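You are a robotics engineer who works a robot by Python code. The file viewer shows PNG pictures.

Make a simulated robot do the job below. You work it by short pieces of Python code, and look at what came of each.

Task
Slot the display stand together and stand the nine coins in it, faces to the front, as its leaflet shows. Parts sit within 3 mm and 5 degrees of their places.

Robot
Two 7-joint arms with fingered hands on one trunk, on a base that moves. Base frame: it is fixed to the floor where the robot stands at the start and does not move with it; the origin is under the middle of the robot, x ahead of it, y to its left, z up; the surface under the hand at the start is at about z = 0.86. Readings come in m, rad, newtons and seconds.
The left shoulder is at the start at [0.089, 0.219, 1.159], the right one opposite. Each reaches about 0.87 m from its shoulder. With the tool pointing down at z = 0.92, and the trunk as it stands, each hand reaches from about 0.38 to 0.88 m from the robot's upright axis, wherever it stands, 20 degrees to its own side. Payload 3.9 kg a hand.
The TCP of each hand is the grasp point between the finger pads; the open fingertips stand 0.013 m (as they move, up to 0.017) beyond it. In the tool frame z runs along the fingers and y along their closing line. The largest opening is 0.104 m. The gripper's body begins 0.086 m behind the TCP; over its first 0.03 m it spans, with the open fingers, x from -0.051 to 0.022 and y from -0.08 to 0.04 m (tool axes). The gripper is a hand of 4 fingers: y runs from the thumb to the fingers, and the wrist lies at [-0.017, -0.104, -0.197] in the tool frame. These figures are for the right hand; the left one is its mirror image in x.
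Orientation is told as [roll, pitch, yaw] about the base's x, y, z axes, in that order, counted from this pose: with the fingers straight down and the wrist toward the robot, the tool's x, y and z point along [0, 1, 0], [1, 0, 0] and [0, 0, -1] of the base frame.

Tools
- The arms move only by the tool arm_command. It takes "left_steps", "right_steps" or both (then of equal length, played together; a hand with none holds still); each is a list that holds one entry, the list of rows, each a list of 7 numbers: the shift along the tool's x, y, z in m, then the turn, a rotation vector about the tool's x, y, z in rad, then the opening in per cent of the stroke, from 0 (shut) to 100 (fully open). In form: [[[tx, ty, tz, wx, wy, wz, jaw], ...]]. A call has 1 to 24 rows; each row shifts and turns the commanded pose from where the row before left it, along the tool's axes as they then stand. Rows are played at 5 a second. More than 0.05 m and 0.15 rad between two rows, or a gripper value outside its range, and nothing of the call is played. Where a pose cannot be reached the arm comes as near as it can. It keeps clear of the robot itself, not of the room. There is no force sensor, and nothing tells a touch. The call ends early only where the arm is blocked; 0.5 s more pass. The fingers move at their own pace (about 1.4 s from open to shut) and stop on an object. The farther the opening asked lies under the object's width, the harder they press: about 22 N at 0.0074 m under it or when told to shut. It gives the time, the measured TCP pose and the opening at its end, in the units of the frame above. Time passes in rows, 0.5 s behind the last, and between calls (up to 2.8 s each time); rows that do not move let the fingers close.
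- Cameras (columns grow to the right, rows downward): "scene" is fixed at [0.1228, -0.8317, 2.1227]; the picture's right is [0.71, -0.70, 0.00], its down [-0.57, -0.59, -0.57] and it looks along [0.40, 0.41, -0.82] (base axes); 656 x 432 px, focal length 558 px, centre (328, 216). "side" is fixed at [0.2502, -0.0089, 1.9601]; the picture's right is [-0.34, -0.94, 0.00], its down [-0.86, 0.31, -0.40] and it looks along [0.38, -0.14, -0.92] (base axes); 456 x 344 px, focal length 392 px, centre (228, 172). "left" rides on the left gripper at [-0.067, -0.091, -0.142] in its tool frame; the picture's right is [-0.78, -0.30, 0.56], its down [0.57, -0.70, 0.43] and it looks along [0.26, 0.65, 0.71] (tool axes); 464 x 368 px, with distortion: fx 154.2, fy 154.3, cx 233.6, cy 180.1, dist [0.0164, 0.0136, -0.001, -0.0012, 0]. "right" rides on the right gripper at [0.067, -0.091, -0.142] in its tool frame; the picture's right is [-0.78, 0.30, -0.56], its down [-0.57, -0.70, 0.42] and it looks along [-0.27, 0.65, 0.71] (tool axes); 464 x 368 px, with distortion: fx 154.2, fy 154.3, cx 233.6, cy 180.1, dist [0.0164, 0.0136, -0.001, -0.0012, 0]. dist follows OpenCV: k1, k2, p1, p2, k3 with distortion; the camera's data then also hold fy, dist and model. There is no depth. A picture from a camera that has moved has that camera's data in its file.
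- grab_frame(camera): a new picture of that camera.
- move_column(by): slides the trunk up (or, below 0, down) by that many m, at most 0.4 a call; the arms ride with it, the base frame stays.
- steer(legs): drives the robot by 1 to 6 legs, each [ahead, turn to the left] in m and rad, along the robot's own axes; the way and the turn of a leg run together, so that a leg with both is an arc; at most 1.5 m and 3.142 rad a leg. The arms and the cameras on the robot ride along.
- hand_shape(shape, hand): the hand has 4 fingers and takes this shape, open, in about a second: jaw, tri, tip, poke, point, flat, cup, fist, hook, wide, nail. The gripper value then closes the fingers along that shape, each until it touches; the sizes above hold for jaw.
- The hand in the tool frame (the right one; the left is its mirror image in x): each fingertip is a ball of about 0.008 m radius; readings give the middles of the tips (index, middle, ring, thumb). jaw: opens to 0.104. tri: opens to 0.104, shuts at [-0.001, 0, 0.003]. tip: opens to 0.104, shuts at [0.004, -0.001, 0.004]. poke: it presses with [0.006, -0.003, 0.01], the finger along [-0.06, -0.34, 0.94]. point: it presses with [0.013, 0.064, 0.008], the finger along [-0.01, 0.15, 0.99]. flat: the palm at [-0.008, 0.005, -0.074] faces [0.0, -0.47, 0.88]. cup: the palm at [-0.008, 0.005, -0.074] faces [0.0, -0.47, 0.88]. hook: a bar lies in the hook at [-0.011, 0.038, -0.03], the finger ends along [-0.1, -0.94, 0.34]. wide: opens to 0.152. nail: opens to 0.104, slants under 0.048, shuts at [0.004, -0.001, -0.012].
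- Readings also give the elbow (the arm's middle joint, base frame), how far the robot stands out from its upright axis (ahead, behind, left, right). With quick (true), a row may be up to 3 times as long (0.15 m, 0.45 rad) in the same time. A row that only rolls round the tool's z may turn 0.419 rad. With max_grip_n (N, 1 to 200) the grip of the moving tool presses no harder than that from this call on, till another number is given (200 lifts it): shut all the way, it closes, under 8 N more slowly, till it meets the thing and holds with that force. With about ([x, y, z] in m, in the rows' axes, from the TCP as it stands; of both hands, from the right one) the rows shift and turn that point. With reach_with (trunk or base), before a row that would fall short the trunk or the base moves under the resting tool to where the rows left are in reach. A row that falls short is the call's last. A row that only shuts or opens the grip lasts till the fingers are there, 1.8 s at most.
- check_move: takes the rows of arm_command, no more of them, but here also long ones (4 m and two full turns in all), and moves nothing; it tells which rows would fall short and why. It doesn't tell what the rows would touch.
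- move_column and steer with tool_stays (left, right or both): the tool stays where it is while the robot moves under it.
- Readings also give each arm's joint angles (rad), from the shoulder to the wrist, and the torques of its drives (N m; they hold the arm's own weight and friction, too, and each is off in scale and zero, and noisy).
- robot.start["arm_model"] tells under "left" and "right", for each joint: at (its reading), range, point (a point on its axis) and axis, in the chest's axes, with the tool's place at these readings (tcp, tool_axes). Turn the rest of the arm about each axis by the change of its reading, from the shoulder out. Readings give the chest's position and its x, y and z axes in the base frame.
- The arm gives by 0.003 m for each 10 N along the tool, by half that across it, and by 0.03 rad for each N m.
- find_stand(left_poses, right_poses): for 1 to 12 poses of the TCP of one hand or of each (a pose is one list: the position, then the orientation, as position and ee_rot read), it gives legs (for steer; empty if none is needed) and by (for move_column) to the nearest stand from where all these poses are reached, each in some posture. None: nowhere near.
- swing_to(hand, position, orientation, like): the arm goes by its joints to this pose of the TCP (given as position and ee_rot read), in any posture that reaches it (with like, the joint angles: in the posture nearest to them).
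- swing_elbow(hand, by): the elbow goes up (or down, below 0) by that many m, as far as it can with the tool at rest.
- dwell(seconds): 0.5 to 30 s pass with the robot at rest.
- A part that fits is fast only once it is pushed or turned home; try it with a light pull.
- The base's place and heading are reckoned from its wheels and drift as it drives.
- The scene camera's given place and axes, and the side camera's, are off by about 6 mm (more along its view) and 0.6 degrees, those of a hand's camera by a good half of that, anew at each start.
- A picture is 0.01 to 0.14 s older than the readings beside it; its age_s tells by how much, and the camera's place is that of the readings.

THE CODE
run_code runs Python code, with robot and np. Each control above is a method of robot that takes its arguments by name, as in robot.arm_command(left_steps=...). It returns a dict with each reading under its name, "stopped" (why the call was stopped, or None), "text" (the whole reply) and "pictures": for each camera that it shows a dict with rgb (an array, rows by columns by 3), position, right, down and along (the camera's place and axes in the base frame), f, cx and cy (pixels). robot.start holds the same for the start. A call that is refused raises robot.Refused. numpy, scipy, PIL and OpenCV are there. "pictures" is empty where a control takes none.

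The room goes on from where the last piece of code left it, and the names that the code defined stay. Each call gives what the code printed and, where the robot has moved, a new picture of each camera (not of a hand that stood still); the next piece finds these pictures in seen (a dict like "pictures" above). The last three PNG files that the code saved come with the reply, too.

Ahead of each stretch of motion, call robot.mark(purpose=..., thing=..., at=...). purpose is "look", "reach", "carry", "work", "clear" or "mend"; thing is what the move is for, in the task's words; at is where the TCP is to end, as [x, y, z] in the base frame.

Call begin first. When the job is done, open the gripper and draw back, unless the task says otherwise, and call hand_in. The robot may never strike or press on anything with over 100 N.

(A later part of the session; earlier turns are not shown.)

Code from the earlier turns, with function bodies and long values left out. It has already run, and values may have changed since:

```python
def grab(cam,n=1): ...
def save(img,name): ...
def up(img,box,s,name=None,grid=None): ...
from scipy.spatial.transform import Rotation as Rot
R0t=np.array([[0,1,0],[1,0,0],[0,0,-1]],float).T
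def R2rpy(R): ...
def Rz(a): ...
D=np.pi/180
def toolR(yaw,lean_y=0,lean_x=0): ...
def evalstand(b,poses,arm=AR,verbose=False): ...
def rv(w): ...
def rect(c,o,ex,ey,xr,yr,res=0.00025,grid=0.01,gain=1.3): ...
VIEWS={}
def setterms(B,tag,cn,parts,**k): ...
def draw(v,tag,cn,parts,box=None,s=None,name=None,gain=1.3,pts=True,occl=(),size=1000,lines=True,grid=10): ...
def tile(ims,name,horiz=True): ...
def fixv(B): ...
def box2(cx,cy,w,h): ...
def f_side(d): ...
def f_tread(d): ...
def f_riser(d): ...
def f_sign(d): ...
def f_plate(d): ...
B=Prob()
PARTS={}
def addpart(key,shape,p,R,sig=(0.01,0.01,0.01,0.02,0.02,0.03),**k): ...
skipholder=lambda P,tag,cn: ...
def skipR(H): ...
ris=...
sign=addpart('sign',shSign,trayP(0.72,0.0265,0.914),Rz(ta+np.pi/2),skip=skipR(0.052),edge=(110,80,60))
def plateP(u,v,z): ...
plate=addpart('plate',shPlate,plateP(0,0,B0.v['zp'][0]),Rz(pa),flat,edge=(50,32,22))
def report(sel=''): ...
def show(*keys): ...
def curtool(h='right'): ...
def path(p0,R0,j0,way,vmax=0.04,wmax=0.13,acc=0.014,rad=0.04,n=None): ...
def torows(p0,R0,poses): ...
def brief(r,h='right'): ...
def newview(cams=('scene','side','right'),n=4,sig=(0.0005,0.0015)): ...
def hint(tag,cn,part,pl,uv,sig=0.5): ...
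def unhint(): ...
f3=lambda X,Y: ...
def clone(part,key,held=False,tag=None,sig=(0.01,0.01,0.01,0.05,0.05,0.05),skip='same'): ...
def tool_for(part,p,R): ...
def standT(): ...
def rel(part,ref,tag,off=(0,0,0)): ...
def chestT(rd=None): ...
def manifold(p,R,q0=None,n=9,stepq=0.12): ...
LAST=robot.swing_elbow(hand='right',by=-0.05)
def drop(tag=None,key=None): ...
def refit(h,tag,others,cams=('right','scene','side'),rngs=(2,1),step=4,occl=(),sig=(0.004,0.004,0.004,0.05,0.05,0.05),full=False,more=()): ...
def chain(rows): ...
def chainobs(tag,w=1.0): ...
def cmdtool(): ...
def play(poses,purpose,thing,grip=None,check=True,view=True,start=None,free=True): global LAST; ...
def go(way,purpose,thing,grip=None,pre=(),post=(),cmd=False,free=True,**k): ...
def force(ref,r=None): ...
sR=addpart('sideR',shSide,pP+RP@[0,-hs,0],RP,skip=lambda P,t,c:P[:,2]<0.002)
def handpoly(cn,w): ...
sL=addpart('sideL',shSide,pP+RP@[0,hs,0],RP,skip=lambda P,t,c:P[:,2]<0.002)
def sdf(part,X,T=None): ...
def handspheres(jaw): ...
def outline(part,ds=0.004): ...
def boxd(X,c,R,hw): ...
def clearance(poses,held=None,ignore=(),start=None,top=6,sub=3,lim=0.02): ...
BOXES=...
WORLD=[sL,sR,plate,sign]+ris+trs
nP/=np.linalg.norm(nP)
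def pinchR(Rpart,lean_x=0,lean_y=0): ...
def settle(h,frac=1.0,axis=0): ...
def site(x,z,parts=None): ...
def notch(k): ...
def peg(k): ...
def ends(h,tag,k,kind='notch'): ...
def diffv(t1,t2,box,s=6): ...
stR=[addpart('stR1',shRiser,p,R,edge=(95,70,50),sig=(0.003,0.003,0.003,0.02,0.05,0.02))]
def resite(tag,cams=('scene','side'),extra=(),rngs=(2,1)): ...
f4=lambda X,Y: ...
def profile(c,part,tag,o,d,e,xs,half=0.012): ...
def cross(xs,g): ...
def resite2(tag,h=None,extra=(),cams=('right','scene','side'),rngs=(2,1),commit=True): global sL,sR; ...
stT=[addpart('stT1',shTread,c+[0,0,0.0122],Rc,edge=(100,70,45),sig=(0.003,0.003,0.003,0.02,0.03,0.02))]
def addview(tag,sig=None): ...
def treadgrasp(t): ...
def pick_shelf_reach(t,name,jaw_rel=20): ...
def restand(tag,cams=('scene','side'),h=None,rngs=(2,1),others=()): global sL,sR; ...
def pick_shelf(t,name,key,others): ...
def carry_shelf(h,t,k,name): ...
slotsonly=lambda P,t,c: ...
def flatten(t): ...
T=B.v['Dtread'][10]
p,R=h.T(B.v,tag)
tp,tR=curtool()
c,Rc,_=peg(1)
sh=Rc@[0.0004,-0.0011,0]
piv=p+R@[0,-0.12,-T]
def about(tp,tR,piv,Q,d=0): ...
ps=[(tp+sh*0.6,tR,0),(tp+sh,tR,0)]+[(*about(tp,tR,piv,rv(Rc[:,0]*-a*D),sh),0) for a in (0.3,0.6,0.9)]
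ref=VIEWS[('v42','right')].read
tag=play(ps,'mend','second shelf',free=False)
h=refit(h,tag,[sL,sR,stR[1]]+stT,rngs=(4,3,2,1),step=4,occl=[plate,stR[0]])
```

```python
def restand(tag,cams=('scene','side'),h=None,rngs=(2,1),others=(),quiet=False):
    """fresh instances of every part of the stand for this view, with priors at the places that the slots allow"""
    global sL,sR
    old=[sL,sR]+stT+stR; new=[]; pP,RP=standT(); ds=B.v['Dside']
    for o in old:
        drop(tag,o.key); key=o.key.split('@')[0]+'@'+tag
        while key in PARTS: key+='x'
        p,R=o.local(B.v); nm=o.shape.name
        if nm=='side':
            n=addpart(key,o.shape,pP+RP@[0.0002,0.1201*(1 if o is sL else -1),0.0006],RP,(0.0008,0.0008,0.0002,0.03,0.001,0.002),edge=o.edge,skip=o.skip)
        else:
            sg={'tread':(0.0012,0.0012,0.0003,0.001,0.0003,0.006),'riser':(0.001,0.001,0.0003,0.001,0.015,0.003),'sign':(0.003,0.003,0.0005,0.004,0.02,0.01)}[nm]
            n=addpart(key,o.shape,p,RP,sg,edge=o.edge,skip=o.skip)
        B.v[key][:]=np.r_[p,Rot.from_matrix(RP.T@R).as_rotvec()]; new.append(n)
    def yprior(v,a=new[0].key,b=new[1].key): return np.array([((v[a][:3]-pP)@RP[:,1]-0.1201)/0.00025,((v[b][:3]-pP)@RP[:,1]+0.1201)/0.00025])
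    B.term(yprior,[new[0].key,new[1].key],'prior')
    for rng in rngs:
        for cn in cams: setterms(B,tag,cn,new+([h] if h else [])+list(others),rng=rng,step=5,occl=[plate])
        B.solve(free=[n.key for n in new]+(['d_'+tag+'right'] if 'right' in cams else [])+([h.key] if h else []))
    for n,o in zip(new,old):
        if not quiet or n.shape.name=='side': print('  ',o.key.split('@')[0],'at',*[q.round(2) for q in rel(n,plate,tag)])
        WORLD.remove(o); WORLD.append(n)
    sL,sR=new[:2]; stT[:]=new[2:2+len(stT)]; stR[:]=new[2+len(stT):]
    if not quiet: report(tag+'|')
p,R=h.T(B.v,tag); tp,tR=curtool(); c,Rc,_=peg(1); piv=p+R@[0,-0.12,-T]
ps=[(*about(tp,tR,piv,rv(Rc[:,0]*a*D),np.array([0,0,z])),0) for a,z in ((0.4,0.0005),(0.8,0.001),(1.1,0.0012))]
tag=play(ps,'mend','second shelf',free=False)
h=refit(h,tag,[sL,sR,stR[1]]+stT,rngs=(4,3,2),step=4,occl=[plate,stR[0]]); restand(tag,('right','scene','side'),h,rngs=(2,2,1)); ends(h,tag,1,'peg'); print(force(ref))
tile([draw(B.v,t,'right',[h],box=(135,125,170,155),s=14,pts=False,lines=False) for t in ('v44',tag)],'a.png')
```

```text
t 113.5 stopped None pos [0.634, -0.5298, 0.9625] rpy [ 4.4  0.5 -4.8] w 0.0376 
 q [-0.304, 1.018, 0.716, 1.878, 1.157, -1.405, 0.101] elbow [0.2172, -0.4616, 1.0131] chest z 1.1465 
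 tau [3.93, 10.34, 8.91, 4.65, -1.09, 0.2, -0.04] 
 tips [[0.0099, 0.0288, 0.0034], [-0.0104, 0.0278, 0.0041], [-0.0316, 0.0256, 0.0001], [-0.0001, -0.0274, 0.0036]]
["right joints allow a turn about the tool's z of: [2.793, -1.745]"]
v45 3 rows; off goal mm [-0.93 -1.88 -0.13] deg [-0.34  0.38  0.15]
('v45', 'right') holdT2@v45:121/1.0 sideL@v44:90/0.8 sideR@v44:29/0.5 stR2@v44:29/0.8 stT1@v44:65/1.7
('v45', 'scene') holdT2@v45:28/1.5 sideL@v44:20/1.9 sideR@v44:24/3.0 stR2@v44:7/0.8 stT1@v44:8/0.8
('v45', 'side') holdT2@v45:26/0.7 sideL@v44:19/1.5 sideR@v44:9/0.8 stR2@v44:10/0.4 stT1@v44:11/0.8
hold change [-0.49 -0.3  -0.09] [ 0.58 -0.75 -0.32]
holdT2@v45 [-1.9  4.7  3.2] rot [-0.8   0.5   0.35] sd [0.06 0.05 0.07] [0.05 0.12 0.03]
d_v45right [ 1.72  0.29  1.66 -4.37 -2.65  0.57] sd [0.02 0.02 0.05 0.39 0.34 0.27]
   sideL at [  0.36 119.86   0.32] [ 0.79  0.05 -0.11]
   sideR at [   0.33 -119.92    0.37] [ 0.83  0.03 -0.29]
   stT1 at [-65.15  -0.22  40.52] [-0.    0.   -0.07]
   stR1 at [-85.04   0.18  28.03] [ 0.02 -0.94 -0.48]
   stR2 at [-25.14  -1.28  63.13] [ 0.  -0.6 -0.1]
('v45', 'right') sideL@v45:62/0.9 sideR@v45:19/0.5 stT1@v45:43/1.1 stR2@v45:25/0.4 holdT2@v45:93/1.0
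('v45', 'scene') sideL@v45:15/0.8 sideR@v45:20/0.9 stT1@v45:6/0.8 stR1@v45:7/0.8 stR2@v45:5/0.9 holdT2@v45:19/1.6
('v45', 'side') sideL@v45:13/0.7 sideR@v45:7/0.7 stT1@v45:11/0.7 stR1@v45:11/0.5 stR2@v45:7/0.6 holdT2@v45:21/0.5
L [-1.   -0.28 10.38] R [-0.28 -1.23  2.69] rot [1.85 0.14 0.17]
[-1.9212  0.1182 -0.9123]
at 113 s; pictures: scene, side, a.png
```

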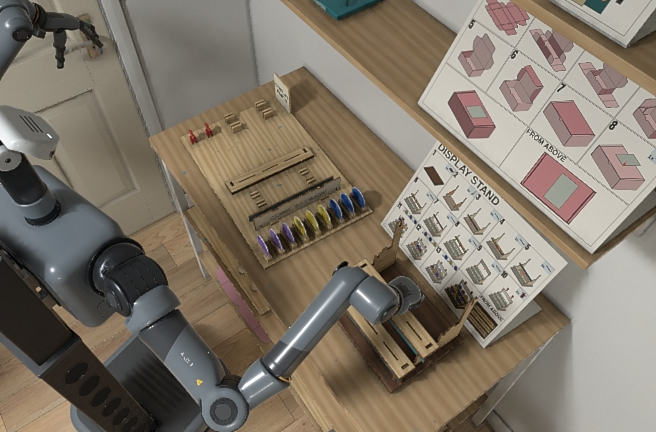

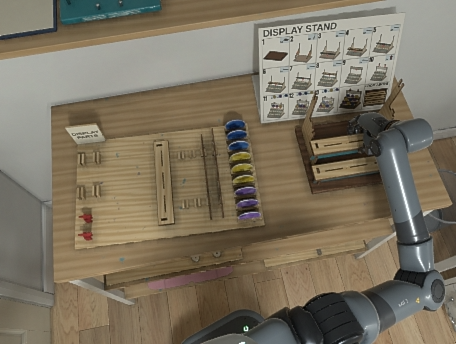

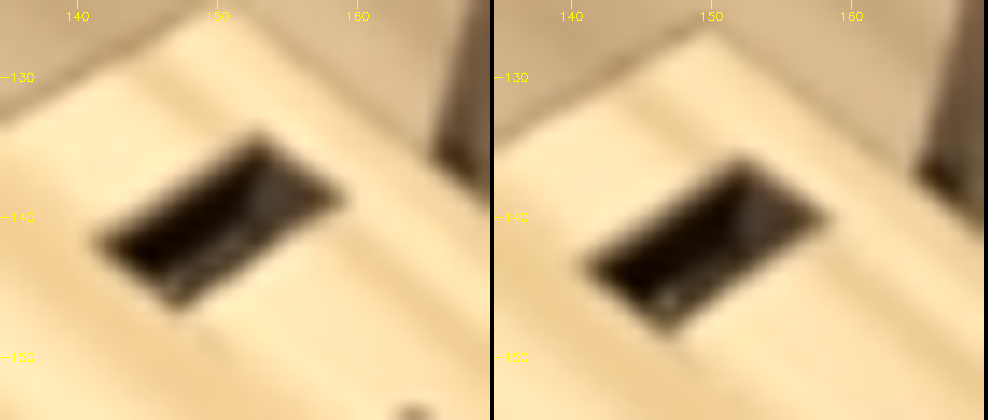

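```python
import inspect
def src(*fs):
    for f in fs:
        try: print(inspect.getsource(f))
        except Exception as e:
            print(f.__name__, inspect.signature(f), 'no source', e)
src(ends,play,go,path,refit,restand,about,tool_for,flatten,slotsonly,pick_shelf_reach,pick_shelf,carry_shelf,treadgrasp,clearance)
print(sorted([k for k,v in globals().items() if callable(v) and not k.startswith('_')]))
```

```text
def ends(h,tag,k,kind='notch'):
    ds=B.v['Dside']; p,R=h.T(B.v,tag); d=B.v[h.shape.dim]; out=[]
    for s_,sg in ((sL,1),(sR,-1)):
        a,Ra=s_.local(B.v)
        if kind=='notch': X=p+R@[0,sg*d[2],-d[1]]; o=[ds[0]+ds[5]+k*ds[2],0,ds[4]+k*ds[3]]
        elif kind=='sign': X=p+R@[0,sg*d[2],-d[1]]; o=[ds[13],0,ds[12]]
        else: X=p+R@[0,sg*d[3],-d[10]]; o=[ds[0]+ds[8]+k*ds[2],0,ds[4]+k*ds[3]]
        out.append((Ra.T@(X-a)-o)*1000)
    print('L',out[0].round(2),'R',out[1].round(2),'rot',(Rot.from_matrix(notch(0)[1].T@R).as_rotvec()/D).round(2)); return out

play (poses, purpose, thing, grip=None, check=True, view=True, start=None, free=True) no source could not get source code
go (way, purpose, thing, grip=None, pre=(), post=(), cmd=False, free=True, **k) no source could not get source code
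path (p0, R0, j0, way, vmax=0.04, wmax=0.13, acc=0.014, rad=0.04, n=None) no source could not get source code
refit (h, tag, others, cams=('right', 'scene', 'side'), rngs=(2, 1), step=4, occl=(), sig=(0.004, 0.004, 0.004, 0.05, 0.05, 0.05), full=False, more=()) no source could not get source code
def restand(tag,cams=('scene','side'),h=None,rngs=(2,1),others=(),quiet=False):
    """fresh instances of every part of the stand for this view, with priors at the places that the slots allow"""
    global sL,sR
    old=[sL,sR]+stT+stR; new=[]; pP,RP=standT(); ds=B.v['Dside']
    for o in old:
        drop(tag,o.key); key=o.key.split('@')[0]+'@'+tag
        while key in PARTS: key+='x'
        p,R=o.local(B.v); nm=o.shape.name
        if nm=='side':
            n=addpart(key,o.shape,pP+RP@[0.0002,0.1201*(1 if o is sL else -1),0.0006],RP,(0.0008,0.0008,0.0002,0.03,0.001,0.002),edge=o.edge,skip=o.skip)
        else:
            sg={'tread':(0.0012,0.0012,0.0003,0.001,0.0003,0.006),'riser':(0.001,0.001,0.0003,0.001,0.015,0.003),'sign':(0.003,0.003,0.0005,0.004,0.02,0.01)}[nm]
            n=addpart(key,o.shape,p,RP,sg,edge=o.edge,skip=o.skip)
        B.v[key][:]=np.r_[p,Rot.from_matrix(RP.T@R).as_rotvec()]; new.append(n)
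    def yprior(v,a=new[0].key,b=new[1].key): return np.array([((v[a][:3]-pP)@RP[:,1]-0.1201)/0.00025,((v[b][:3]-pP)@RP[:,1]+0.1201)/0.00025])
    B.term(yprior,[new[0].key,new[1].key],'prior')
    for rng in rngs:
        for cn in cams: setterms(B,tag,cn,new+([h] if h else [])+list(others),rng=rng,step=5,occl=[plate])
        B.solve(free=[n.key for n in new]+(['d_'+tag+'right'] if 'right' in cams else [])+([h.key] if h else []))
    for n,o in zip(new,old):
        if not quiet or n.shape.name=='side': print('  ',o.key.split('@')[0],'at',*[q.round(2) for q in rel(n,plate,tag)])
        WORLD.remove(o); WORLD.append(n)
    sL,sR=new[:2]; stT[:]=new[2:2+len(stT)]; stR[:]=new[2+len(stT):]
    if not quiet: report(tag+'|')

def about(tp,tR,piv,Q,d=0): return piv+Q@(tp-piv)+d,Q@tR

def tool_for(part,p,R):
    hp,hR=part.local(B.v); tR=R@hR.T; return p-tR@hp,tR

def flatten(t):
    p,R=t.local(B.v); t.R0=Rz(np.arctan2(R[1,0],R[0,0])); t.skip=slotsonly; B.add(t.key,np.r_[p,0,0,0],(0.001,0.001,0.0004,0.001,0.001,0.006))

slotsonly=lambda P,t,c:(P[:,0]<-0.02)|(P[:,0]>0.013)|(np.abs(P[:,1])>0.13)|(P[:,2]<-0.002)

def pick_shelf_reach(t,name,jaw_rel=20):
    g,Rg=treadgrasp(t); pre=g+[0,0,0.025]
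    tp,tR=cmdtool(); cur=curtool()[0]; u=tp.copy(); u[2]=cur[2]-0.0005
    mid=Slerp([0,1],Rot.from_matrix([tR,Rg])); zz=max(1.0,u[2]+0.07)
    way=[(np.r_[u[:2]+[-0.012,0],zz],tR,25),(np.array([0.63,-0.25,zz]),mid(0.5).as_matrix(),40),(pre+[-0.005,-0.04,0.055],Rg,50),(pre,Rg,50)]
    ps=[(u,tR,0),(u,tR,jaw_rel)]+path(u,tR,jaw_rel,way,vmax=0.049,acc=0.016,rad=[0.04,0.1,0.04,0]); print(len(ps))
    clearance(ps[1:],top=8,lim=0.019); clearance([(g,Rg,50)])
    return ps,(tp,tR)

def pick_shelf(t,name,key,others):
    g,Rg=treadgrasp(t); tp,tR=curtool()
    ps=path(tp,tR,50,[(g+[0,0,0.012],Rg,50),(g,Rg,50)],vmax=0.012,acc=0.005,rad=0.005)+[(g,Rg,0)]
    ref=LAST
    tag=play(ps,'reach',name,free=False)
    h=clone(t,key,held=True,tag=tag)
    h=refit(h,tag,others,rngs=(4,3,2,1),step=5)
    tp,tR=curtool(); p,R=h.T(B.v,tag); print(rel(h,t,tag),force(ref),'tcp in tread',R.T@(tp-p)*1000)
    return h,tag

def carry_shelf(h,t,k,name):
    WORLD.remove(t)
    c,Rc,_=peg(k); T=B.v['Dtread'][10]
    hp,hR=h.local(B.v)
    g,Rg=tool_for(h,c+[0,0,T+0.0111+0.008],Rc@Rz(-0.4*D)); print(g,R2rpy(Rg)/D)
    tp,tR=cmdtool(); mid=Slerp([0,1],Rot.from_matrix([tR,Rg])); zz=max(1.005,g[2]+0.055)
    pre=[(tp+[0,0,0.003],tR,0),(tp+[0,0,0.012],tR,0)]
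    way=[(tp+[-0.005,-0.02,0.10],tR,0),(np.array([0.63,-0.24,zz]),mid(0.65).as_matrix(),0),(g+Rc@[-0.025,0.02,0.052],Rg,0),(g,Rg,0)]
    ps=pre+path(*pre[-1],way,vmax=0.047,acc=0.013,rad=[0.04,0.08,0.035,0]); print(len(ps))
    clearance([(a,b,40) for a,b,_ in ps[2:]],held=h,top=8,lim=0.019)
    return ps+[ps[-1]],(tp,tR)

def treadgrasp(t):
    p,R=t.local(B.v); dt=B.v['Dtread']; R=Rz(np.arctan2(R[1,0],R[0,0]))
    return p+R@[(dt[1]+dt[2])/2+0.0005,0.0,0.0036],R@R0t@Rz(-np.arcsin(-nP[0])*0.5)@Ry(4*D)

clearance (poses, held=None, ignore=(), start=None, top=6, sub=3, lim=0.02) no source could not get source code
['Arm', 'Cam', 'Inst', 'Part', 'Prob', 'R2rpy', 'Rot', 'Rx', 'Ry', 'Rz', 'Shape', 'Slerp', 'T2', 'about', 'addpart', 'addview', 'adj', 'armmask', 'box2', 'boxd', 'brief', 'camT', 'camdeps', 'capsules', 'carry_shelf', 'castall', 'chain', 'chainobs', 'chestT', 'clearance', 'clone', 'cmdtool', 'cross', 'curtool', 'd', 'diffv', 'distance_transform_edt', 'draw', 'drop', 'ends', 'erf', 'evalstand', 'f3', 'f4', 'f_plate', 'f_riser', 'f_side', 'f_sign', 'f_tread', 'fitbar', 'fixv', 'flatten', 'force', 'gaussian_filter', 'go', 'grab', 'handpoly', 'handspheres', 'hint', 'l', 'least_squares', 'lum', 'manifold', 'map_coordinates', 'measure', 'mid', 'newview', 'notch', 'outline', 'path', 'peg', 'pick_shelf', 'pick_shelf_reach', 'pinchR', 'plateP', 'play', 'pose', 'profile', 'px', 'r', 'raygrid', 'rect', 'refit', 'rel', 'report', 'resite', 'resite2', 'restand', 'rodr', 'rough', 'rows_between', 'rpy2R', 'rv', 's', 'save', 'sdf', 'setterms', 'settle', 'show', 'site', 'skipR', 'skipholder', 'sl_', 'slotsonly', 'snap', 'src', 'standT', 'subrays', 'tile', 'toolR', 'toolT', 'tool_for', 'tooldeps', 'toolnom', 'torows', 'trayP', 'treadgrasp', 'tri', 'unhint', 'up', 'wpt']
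at 113 s; pictures: none, as the robot has not moved
```

```python
print(tag, h.key)
ends(h,tag,1,'peg')
print(curtool()[0],cmdtool()[0],R2rpy(curtool()[1])/D,R2rpy(cmdtool()[1])/D)
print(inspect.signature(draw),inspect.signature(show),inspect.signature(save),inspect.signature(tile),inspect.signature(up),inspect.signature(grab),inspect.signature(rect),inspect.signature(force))
print([k for k in VIEWS if k[0]==tag])
from PIL import Image
import os
print(os.getcwd())
for cn in ('scene','side','right'):
    V=VIEWS[(tag,cn)]
    print(cn,type(V), V.keys() if isinstance(V,dict) else dir(V))
```

```text
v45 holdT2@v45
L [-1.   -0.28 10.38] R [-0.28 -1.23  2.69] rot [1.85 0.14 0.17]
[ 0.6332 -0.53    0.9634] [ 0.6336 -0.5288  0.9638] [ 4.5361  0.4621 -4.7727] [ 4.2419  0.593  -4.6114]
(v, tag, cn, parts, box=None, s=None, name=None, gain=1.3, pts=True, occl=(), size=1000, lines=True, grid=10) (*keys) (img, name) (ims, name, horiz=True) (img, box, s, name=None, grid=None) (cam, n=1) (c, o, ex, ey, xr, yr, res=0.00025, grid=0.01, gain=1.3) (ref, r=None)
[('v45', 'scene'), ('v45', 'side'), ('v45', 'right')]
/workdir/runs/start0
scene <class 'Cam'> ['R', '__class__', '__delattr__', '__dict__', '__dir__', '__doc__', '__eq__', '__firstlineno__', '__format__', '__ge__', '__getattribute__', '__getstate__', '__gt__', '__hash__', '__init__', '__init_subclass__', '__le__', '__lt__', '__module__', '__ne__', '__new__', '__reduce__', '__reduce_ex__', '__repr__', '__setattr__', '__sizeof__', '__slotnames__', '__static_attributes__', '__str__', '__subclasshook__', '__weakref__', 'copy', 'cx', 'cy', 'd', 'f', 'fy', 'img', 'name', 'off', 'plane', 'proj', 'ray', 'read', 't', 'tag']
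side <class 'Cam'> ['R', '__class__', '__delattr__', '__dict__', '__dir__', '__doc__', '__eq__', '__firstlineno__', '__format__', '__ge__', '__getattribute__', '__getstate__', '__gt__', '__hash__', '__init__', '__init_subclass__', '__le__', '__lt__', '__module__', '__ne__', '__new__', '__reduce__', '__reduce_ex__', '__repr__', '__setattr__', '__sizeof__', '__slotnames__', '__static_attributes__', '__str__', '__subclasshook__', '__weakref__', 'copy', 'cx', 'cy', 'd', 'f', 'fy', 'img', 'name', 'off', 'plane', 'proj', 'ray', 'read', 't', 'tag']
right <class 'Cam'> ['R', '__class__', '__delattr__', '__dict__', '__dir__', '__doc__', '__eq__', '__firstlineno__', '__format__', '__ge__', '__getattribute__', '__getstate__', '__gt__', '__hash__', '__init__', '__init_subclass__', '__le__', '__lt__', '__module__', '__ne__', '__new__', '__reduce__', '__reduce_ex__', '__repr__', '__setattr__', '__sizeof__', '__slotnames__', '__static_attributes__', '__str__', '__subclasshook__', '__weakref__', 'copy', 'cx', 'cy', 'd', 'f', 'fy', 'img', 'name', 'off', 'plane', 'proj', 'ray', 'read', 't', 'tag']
at 113 s; pictures: none, as the robot has not moved
```

```python
draw(B.v,tag,'right',[sL,sR,h]+stT+stR,s=2.5,name='a.png',pts=False)
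draw(B.v,tag,'scene',[sL,sR,h]+stT+stR,name='b.png',pts=False,lines=False)
```

```text
at 113 s; pictures: a.png, b.png
```

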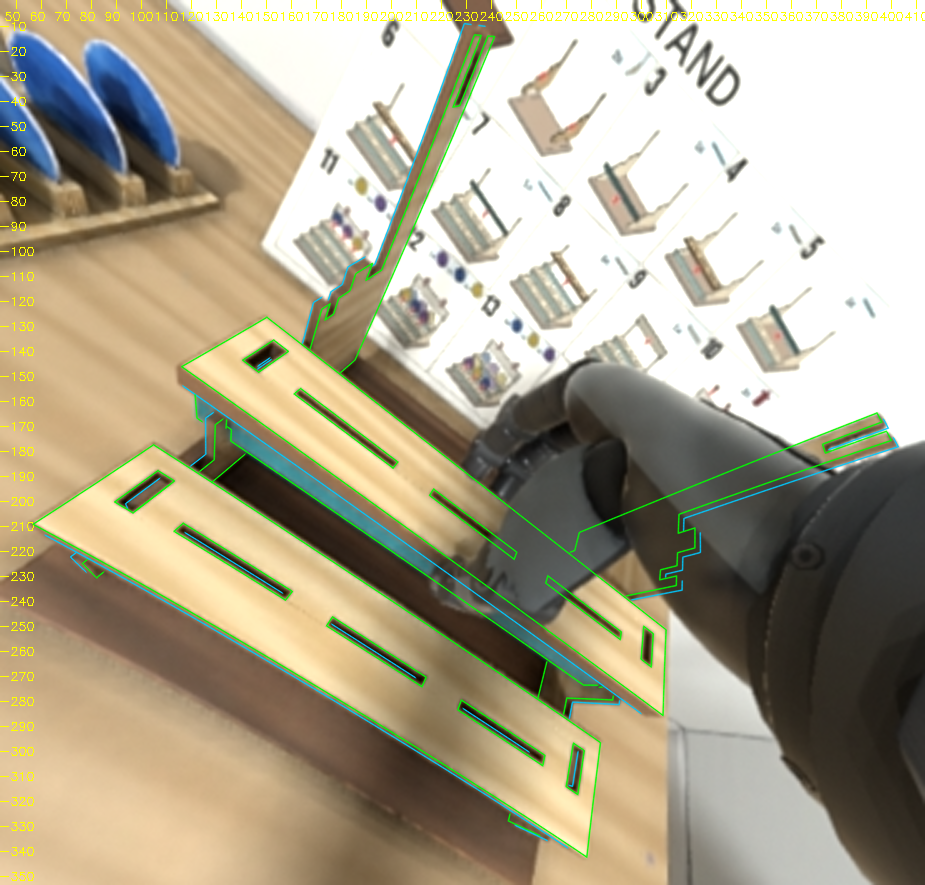

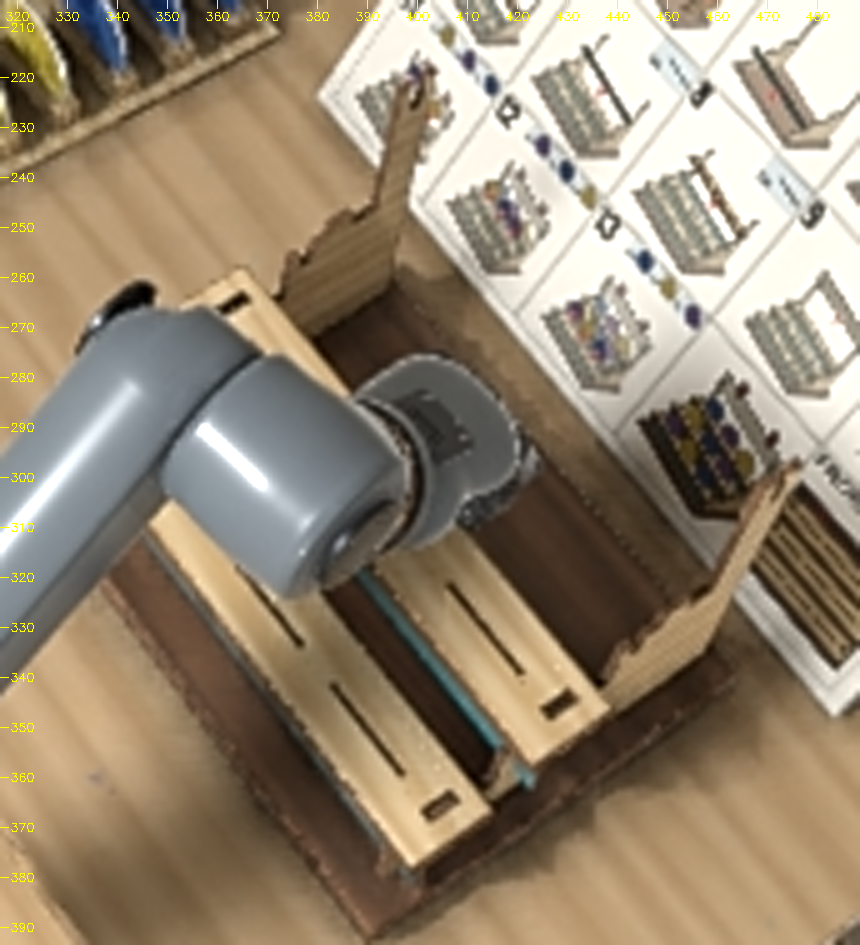

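```python
c_,Rc,_=peg(1); p,R=h.T(B.v,tag); tp,tR=curtool()
print((Rc.T@(p-c_)*1000).round(2))
Q=Rc@R.T
Qs=Rot.from_matrix(Q).as_rotvec(); print(Qs/D)
piv=p+R@[0,-0.12,-0.006]
g,Rg=about(tp,tR,piv,Q,Rc@[0.0004,0,0.0])
g1,Rg1=about(tp,tR,piv,rv(Qs*0.1),Rc@[0.0005,0,0.0])
g2,Rg2=about(tp,tR,piv,rv(Qs*0.5),Rc@[0.0005,0,0.0])
print((g-tp)*1000)
ref=LAST
tag=play([(g1,Rg1,0),(g2,Rg2,0),(g,Rg,0)],'carry','shelf 2 (middle)',free=False)
h=refit(h,tag,[sL,sR]+stT+stR,rngs=(4,2,1))
restand(tag,('right','scene','side'),h,quiet=True)
ends(h,tag,1,'peg'); print(force(ref))
```

```text
[-0.61 -1.27 19.53]
[-1.8514  0.1785 -0.1695]
[ 0.7846  0.2604 -3.9181]
t 115.2 stopped None pos [0.6335, -0.5281, 0.959] rpy [ 2.6  0.7 -4.8] w 0.0376 
 q [-0.311, 1.021, 0.698, 1.892, 1.127, -1.396, 0.108] elbow [0.2189, -0.4594, 1.019] chest z 1.1465 
 tau [5.16, 10.35, 9.59, 4.25, -1.06, 0.61, -0.07] 
 tips [[0.0099, 0.0288, 0.0034], [-0.0104, 0.0278, 0.0041], [-0.0316, 0.0256, 0.0001], [-0.0001, -0.0274, 0.0036]]
["right joints allow a turn about the tool's z of: [2.793, -1.745]"]
v46 3 rows; off goal mm [-0.14  1.76  1.14] deg [0.02 0.31 0.12]
('v46', 'right') holdT2@v46:132/1.1 sideL@v45:93/1.0 sideR@v45:29/0.9 stT1@v45:65/2.1 stR2@v45:29/1.1
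('v46', 'scene') holdT2@v46:24/1.4 sideL@v45:14/2.0 sideR@v45:12/2.1 stT1@v45:9/1.1 stR1@v45:9/0.8 stR2@v45:7/0.5
('v46', 'side') holdT2@v46:26/1.3 sideL@v45:17/1.4 sideR@v45:7/3.5 stT1@v45:11/0.6 stR1@v45:14/0.8 stR2@v45:10/0.7
hold change [1.29 0.42 0.7 ] [-0.39 -1.73  0.71]
holdT2@v46 [-0.1  5.3  4.2] rot [-1.7  -0.5  -0.71] sd [0.07 0.05 0.07] [0.06 0.13 0.03]
d_v46right [-2.28  0.14 -0.54 -1.46 14.66 -1.1 ] sd [0.03 0.02 0.05 0.41 0.35 0.28]
   sideL at [  0.17 119.91   0.39] [-0.07  0.03 -0.11]
   sideR at [   0.24 -119.94    0.68] [-0.09 -0.01 -0.18]
L [ 0.66 -0.25  2.01] R [-0.22 -1.19  5.13] rot [-0.77  0.37 -0.22]
[ 1.8372 -0.2673  0.5221]
at 115 s; pictures: scene, side
```

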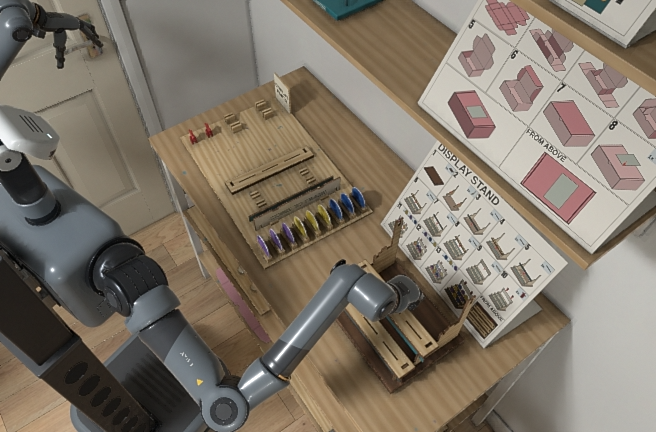

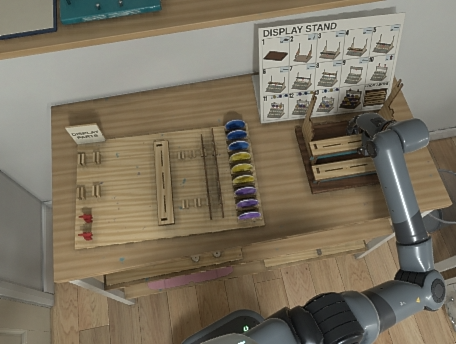

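```python
c_,Rc,_=peg(1); p,R=h.T(B.v,tag); tp,tR=curtool()
print((Rc.T@(p-c_)*1000).round(2))
Q=Rc@R.T; Qs=Rot.from_matrix(Q).as_rotvec()
goal=c_+Rc@[0.0002,-0.0002,0.0122]
g1,Rg1=about(tp,tR,p,rv(Qs*0.7),(goal-p)*0.6)
g2,Rg2=about(tp,tR,p,Q,(goal-p)+[0,0,-0.002])
g3=g2+[0,0,0.001]
print((g2-tp)*1000)
ref=LAST
tag=play([(g1,Rg1,0),(g2,Rg2,0),(g3,Rg2,0)],'carry','shelf 2 (middle)',free=False)
h=refit(h,tag,[sL,sR]+stT+stR,rngs=(4,2,1))
restand(tag,('right','scene','side'),h,quiet=True)
ends(h,tag,1,'peg'); print(force(ref)); print(rel(h,plate,tag),rel(stT[0],plate,tag))
draw(B.v,tag,'right',[sL,sR,h]+stT+stR,s=2.5,name='a.png',pts=False,lines=False)
```

```text
[ 0.3  -0.54 16.59]
[-0.0817  0.2894 -6.4144]
t 116.2 stopped None pos [0.6347, -0.5302, 0.957] rpy [ 3.  -0.1 -4.4] w 0.0376 
 q [-0.314, 1.005, 0.7, 1.89, 1.127, -1.379, 0.091] elbow [0.2156, -0.4605, 1.0117] chest z 1.1464 
 tau [3.03, 8.91, 8.1, 3.48, -0.72, 0.01, -0.13] 
 tips [[0.0099, 0.0288, 0.0034], [-0.0113, 0.0272, 0.0037], [-0.0316, 0.0256, 0.0001], [-0.0001, -0.0274, 0.0036]]
["right joints allow a turn about the tool's z of: [2.793, -1.745]"]
v47 3 rows; off goal mm [-0.15  0.06  1.94] deg [-0.66 -0.29  0.28]
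('v47', 'right') holdT2@v47:126/0.9 sideL@v46:97/0.9 sideR@v46:30/0.7 stT1@v46:69/1.5 stR2@v46:28/0.5
('v47', 'scene') holdT2@v47:23/1.3 sideL@v46:20/0.3 sideR@v46:23/0.6 stT1@v46:8/0.7 stR1@v46:9/1.2 stR2@v46:7/1.0
('v47', 'side') holdT2@v47:26/0.5 sideL@v46:19/0.6 sideR@v46:9/0.6 stT1@v46:11/0.7 stR1@v46:14/0.6 stR2@v46:10/0.2
hold change [ 0.07 -0.14 -0.47] [-0.05  0.47  0.39]
holdT2@v47 [-1.1  4.8  3.2] rot [ 0.46  0.02 -0.4 ] sd [0.06 0.05 0.08] [0.05 0.12 0.03]
d_v47right [-0.57  0.26  0.35  0.03  1.24  0.66] sd [0.02 0.02 0.04 0.37 0.32 0.26]
   sideL at [  0.12 119.92   0.49] [-0.05 -0.   -0.1 ]
   sideR at [   0.17 -119.98    0.7 ] [-0.13 -0.02 -0.17]
L [ 0.61 -0.2   0.21] R [-0.03 -1.18  0.39] rot [-0.06 -0.35 -0.16]
[-1.0317  0.7224 -4.0323]
(array([-4.8938, -0.5867, 75.9761]), array([-0.0941, -0.3583, -0.1466])) (array([-65.2085,   0.391 ,  40.8376]), array([-0.0007,  0.0007, -0.0467]))
at 116 s; pictures: scene, right, side, a.png
```

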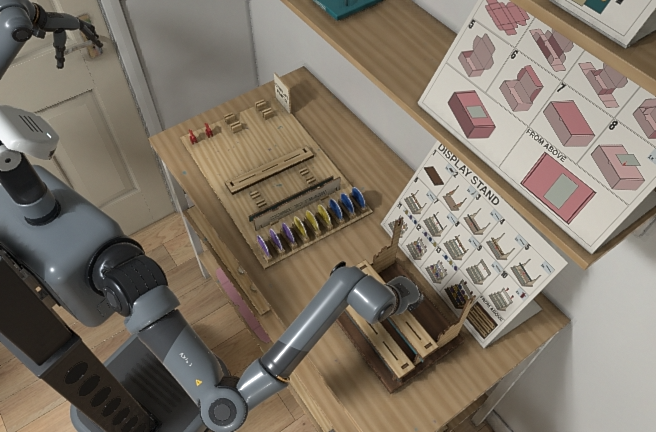

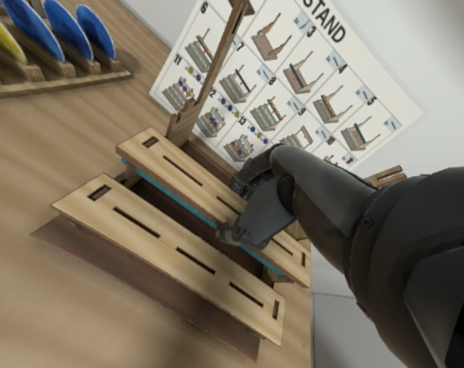

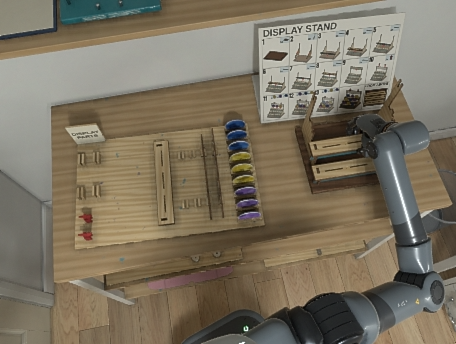

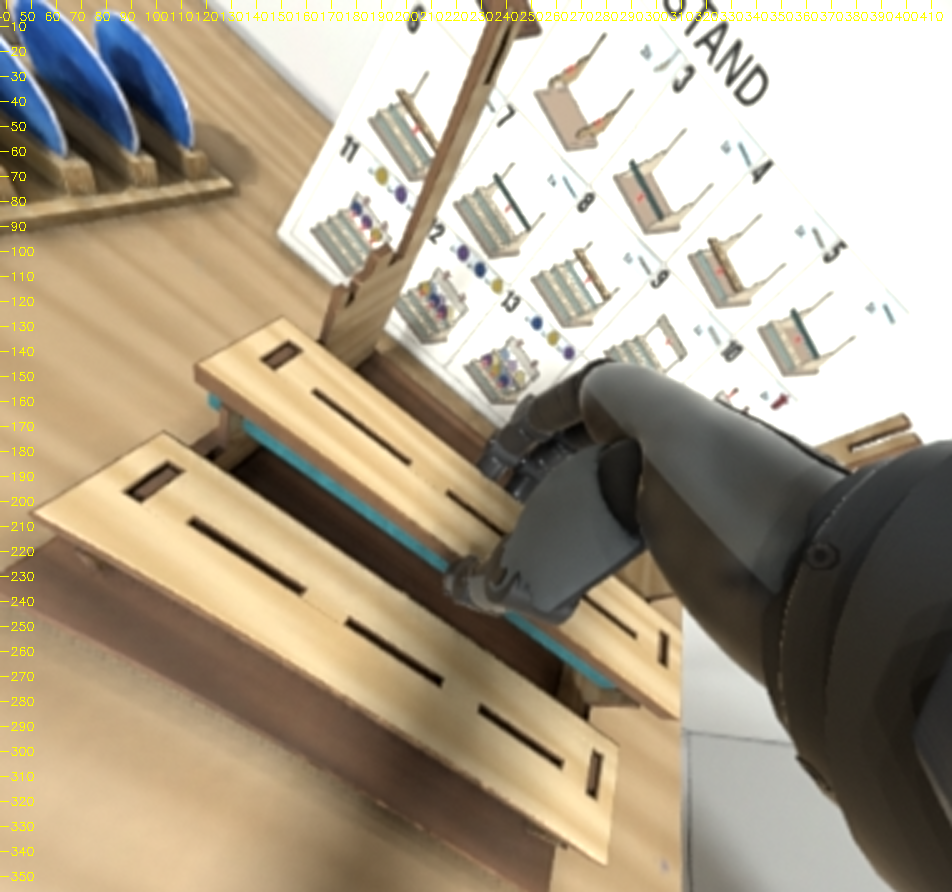

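```python
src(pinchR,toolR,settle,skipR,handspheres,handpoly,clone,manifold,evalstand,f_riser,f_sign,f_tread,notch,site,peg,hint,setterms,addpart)
print(nP,R0t)
for k in ('holdR1@v22',)+tuple(k for k in PARTS if k.startswith('holdR2')):
    p,R=PARTS[k].local(B.v); print(k,(p*1000).round(1),(Rot.from_matrix(R0t@R).as_rotvec()/D).round(1))
print([w.key for w in WORLD]); print(BOXES)
for k in ('Driser','Dsign','Dtread','Dside'): print(k,(B.v[k]*1000).round(2))
```

```text
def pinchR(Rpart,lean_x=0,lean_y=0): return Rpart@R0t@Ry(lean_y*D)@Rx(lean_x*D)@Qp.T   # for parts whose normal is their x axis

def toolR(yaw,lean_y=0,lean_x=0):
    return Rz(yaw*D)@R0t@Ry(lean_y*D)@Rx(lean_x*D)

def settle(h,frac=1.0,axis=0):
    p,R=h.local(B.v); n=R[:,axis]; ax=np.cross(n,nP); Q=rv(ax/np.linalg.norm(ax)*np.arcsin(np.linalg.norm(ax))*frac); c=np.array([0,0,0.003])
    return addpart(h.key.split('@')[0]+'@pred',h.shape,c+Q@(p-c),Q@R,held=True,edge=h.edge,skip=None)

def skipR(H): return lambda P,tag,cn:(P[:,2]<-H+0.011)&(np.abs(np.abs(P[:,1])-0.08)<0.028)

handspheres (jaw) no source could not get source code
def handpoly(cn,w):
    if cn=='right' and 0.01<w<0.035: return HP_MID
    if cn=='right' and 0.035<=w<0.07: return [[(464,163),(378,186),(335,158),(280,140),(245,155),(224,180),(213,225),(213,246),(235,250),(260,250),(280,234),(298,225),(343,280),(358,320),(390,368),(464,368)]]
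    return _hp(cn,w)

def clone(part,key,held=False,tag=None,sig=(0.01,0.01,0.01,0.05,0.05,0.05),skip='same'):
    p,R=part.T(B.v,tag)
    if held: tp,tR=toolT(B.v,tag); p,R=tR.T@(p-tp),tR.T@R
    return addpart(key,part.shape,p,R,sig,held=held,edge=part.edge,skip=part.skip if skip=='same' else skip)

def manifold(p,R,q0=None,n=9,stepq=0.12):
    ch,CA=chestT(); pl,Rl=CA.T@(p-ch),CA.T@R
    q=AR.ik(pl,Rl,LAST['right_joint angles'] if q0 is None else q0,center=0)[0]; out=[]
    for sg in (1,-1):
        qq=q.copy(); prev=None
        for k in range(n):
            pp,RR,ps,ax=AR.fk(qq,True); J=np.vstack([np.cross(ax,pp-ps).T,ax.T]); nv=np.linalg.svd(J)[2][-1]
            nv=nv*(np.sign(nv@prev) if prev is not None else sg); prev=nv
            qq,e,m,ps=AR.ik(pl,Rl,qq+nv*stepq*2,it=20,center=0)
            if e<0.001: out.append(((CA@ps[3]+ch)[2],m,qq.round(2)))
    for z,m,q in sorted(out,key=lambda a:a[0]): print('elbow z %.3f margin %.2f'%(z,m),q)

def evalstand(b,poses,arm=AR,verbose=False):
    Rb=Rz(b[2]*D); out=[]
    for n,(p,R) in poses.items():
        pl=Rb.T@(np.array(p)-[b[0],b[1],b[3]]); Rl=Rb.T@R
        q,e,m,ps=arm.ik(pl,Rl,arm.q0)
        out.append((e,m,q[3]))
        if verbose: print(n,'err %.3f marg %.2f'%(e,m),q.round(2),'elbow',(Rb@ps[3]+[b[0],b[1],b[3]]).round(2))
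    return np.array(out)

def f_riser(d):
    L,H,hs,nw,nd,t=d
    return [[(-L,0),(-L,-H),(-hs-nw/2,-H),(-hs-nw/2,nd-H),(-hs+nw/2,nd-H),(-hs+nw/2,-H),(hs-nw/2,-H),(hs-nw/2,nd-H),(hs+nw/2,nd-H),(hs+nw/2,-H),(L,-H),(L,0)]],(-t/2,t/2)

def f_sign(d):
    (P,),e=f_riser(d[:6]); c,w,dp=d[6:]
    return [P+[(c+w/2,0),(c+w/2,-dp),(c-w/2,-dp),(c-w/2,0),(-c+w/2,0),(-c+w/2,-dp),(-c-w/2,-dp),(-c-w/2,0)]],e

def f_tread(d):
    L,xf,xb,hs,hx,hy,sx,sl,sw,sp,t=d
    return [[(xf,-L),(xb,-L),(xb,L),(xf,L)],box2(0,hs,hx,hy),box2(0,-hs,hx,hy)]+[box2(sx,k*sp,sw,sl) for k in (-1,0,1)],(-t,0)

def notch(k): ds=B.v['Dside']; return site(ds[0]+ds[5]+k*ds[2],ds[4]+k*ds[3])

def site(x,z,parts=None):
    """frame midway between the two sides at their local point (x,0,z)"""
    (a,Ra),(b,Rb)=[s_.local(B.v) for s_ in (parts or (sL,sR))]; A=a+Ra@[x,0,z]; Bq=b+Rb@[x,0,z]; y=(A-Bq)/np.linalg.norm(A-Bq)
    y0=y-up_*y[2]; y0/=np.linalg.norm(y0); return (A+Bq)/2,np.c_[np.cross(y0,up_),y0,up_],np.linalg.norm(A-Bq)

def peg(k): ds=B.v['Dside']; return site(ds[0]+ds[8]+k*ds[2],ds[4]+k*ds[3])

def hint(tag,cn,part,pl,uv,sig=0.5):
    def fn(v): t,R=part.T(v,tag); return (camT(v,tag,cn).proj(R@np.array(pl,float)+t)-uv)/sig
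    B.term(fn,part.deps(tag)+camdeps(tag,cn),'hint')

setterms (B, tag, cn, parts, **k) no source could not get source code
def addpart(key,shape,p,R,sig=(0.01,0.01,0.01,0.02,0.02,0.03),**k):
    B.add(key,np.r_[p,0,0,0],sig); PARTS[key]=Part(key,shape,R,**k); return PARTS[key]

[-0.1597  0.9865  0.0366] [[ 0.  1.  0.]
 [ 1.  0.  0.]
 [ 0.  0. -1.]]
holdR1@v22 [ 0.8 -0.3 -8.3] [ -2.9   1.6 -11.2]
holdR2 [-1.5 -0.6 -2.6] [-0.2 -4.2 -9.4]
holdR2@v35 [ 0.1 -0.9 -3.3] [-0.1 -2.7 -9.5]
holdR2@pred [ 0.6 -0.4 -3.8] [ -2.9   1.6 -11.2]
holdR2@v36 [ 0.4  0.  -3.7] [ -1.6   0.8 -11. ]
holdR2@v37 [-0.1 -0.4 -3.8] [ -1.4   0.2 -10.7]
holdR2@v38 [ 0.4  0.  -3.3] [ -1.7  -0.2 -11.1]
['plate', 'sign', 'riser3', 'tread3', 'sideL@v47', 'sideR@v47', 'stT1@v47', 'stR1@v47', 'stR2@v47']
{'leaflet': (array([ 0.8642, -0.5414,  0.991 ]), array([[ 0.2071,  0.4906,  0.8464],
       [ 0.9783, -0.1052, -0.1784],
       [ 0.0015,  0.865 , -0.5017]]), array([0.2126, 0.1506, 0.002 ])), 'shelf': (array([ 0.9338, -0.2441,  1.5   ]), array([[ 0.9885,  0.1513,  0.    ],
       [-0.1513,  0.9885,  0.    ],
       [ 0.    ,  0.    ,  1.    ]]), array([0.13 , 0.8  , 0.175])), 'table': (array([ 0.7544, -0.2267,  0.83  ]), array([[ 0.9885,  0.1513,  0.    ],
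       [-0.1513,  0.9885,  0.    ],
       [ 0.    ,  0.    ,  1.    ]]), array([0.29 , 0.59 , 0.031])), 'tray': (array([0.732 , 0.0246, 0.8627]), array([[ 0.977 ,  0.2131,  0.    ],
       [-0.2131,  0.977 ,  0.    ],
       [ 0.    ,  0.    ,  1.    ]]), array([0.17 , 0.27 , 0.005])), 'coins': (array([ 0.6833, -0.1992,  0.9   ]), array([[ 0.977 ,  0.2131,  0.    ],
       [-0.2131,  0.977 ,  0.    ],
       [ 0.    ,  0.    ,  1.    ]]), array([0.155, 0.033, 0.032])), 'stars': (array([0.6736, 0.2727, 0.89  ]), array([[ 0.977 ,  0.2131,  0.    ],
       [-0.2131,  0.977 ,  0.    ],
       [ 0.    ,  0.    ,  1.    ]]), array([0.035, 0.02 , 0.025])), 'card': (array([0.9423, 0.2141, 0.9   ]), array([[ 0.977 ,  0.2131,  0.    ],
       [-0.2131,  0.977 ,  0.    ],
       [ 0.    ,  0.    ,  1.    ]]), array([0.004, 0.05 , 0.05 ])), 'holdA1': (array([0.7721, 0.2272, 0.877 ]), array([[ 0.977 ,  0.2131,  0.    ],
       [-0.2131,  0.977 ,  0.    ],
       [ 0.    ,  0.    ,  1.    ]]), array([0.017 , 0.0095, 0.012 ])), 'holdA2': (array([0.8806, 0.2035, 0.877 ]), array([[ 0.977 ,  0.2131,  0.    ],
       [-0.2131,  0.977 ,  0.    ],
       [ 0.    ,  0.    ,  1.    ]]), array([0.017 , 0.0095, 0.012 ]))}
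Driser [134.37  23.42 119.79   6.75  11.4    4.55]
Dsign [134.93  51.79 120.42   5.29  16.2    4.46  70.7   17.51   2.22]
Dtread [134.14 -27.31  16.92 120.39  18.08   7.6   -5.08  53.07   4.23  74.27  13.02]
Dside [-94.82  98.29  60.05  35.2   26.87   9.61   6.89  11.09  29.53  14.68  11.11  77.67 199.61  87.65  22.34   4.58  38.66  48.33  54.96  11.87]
at 116 s; pictures: none, as the robot has not moved
```

```python
np.set_printoptions(linewidth=200,suppress=True)
hs=handspheres(15); print(type(hs)); 
for a in (hs if isinstance(hs,(list,tuple)) else [hs]): print(np.round(a,4) if not isinstance(a,tuple) else a)
print(rel(ris[2],sign,tag))
print(ris[2].local(B.v)[0],R2rpy(ris[2].local(B.v)[1]@R0t)/D)
print(sign.local(B.v)[0],R2rpy(sign.local(B.v)[1]@R0t)/D)
```

```text
<class 'tuple'>
[[ 0.0078  0.0158  0.004   0.008 ]
 [ 0.0085  0.0196 -0.0016  0.0082]
 [ 0.0092  0.0235 -0.0074  0.0083]
 [ 0.0099  0.0272 -0.013   0.0085]
 [ 0.0106  0.0294 -0.0209  0.0088]
 [ 0.0113  0.0317 -0.0291  0.0092]
 [ 0.012   0.0339 -0.037   0.0095]
 [ 0.012   0.0313 -0.0495  0.011 ]
 [ 0.012   0.0286 -0.0625  0.0125]
 [ 0.012   0.026  -0.075   0.014 ]
 [-0.011   0.0158  0.004   0.008 ]
 [-0.011   0.0196 -0.0016  0.0082]
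 [-0.011   0.0235 -0.0074  0.0083]
 [-0.011   0.0272 -0.013   0.0085]
 [-0.011   0.0294 -0.0209  0.0088]
 [-0.011   0.0317 -0.0291  0.0092]
 [-0.011   0.0339 -0.037   0.0095]
 [-0.011   0.0313 -0.0495  0.011 ]
 [-0.011   0.0286 -0.0625  0.0125]
 [-0.011   0.026  -0.075   0.014 ]
 [-0.0308  0.0158  0.001   0.008 ]
 [-0.0315  0.0196 -0.0046  0.0082]
 [-0.0322  0.0235 -0.0104  0.0083]
 [-0.0329  0.0272 -0.016   0.0085]
 [-0.0336  0.0294 -0.0229  0.0088]
 [-0.0343  0.0317 -0.0301  0.0092]
 [-0.035   0.0339 -0.037   0.0095]
 [-0.035   0.0313 -0.0495  0.011 ]
 [-0.035   0.0286 -0.0625  0.0125]
 [-0.035   0.026  -0.075   0.014 ]
 [ 0.     -0.0168  0.003   0.008 ]
 [ 0.     -0.0193 -0.0023  0.0083]
 [ 0.     -0.0218 -0.0077  0.0087]
 [ 0.     -0.0242 -0.013   0.009 ]
 [ 0.     -0.0287 -0.0193  0.01  ]
 [ 0.     -0.0332 -0.0257  0.011 ]
 [ 0.     -0.0377 -0.032   0.012 ]
 [-0.001  -0.0369 -0.0412  0.014 ]
 [-0.002  -0.0361 -0.0508  0.016 ]
 [-0.003  -0.0353 -0.06    0.018 ]
 [-0.013   0.005  -0.105   0.033 ]
 [-0.0137 -0.0099 -0.1126  0.0353]
 [-0.0143 -0.0252 -0.1204  0.0377]
 [-0.015  -0.04   -0.128   0.04  ]
 [-0.0157 -0.0516 -0.1386  0.0433]
 [-0.0163 -0.0635 -0.1494  0.0467]
 [-0.017  -0.075  -0.16    0.05  ]
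 [-0.017  -0.0846 -0.1722  0.0533]
 [-0.017  -0.0944 -0.1848  0.0567]
 [-0.017  -0.104  -0.197   0.06  ]
 [ 0.067  -0.091  -0.147   0.02  ]
 [ 0.0515 -0.0874 -0.1496  0.0183]
 [ 0.0355 -0.0836 -0.1524  0.0166]
 [ 0.02   -0.08   -0.155   0.015 ]]
Traceback (most recent call last):
  File "code94", line 3, in <module>
    for a in (hs if isinstance(hs,(list,tuple)) else [hs]): print(np.round(a,4) if not isinstance(a,tuple) else a)
                                                                  ~~~~~~~~^^^^^
numpy._core._exceptions._UFuncNoLoopError: ufunc 'multiply' did not contain a loop with signature matching types (dtype('<U7'), dtype('float64')) -> None
at 116 s; pictures: none, as the robot has not moved
```

```python
print(rel(ris[2],sign,tag))
pr,Rr=ris[2].local(B.v); psn,Rsn=sign.local(B.v)
print(pr,R2rpy(Rr@R0t)/D,psn,R2rpy(Rsn@R0t)/D)
print(Rr.round(3))
hs,names=handspheres(15); print(names)
def risgrasp(lx,dep,off=0.0,ly=0):
    p,R=ris[2].local(B.v); R=Rz(np.arctan2(R[1,0],R[0,0])); return p+R@[off,0,-dep],pinchR(R,lx,ly)
for lx in (-20,0,10,15,20,25):
    for dep in (0.002,0.004):
        g,Rg=risgrasp(lx,dep); out=[]
        for jaw in (12,4):
            S,nm=handspheres(jaw); W=S[:,:3]@Rg.T+g; L=(W-psn)@Rsn
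            dx=np.maximum(np.abs(L[:,0])-0.00225,0); dz=np.maximum(L[:,2],0)
            dd=np.hypot(dx,dz)-S[:,3]; Lr=(W-pr)@Rr
            out.append('jaw %d sign %.1f(%d) tray %.1f tipz idx %.1f mid %.1f ring %.1f th %.1f'%(jaw,dd.min()*1000,dd.argmin(),((W[:,2]-S[:,3]).min()-0.8677)*1000,Lr[0,2]*1000,Lr[10,2]*1000,Lr[20,2]*1000,Lr[30,2]*1000))
        print(lx,dep,' | '.join(out))
```

```text
(array([ 34.8145,   0.7   , -30.502 ]), array([-0.0552,  0.5919,  0.0368]))
[ 0.7113 -0.0944  0.8918] [ 0.11    0.4752 77.8739] [ 0.7047 -0.1286  0.9223] [ 0.1651 -0.1166 77.8357]
[[ 0.21  -0.978  0.004]
 [ 0.978  0.21   0.008]
 [-0.008  0.002  1.   ]]
['index0', 'index0', 'index0', 'index1', 'index1', 'index1', 'index2', 'index2', 'index2', 'indexe', 'middle0', 'middle0', 'middle0', 'middle1', 'middle1', 'middle1', 'middle2', 'middle2', 'middle2', 'middlee', 'ring0', 'ring0', 'ring0', 'ring1', 'ring1', 'ring1', 'ring2', 'ring2', 'ring2', 'ringe', 'thumb0', 'thumb0', 'thumb0', 'thumb1', 'thumb1', 'thumb1', 'thumb2', 'thumb2', 'thumb2', 'thumbe', 'palm0', 'palm0', 'palm0', 'palm1', 'palm1', 'palm1', 'palm2', 'palm2', 'palm2', 'palme', 'cam0', 'cam0', 'cam0', 'came']
-20 0.002 jaw 12 sign -9.8(34) tray 5.7 tipz idx -0.8 mid 0.4 ring 4.3 th -10.5 | jaw 4 sign -11.0(35) tray 7.2 tipz idx -2.3 mid -1.2 ring 2.7 th -9.0
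-20 0.004 jaw 12 sign -9.8(34) tray 3.7 tipz idx -2.8 mid -1.6 ring 2.3 th -12.5 | jaw 4 sign -11.0(35) tray 5.2 tipz idx -4.3 mid -3.2 ring 0.7 th -11.0
0 0.002 jaw 12 sign -11.7(36) tray 10.6 tipz idx -5.4 mid -5.3 ring -2.2 th -5.7 | jaw 4 sign -12.0(36) tray 10.5 tipz idx -5.6 mid -5.5 ring -2.4 th -5.5
0 0.004 jaw 12 sign -11.7(36) tray 8.6 tipz idx -7.4 mid -7.3 ring -4.2 th -7.7 | jaw 4 sign -12.0(36) tray 8.5 tipz idx -7.6 mid -7.5 ring -4.4 th -7.5
10 0.002 jaw 12 sign -7.6(36) tray 8.0 tipz idx -7.6 mid -8.0 ring -5.5 th -3.0 | jaw 4 sign -6.7(36) tray 8.5 tipz idx -7.1 mid -7.5 ring -4.9 th -3.6
10 0.004 jaw 12 sign -9.5(36) tray 6.0 tipz idx -9.6 mid -10.0 ring -7.5 th -5.0 | jaw 4 sign -8.0(36) tray 6.5 tipz idx -9.1 mid -9.5 ring -6.9 th -5.6
15 0.002 jaw 12 sign -3.8(36) tray 6.7 tipz idx -8.7 mid -9.3 ring -7.1 th -1.7 | jaw 4 sign -2.7(36) tray 7.6 tipz idx -7.8 mid -8.4 ring -6.2 th -2.6
15 0.004 jaw 12 sign -5.4(36) tray 4.7 tipz idx -10.7 mid -11.3 ring -9.1 th -3.7 | jaw 4 sign -3.9(36) tray 5.6 tipz idx -9.8 mid -10.4 ring -8.2 th -4.6
20 0.002 jaw 12 sign -0.6(35) tray 5.4 tipz idx -9.7 mid -10.6 ring -8.7 th -0.4 | jaw 4 sign 1.3(36) tray 6.7 tipz idx -8.4 mid -9.3 ring -7.4 th -1.6
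20 0.004 jaw 12 sign -1.3(36) tray 3.4 tipz idx -11.7 mid -12.6 ring -10.7 th -2.4 | jaw 4 sign 0.1(36) tray 4.7 tipz idx -10.4 mid -11.3 ring -9.4 th -3.6
25 0.002 jaw 12 sign 2.8(35) tray 4.3 tipz idx -10.6 mid -11.7 ring -10.2 th 1.0 | jaw 4 sign 5.1(35) tray 5.9 tipz idx -9.0 mid -10.2 ring -8.6 th -0.6
25 0.004 jaw 12 sign 2.4(35) tray 2.3 tipz idx -12.6 mid -13.7 ring -12.2 th -1.0 | jaw 4 sign 4.2(36) tray 3.9 tipz idx -11.0 mid -12.2 ring -10.6 th -2.6
at 116 s; pictures: none, as the robot has not moved
```

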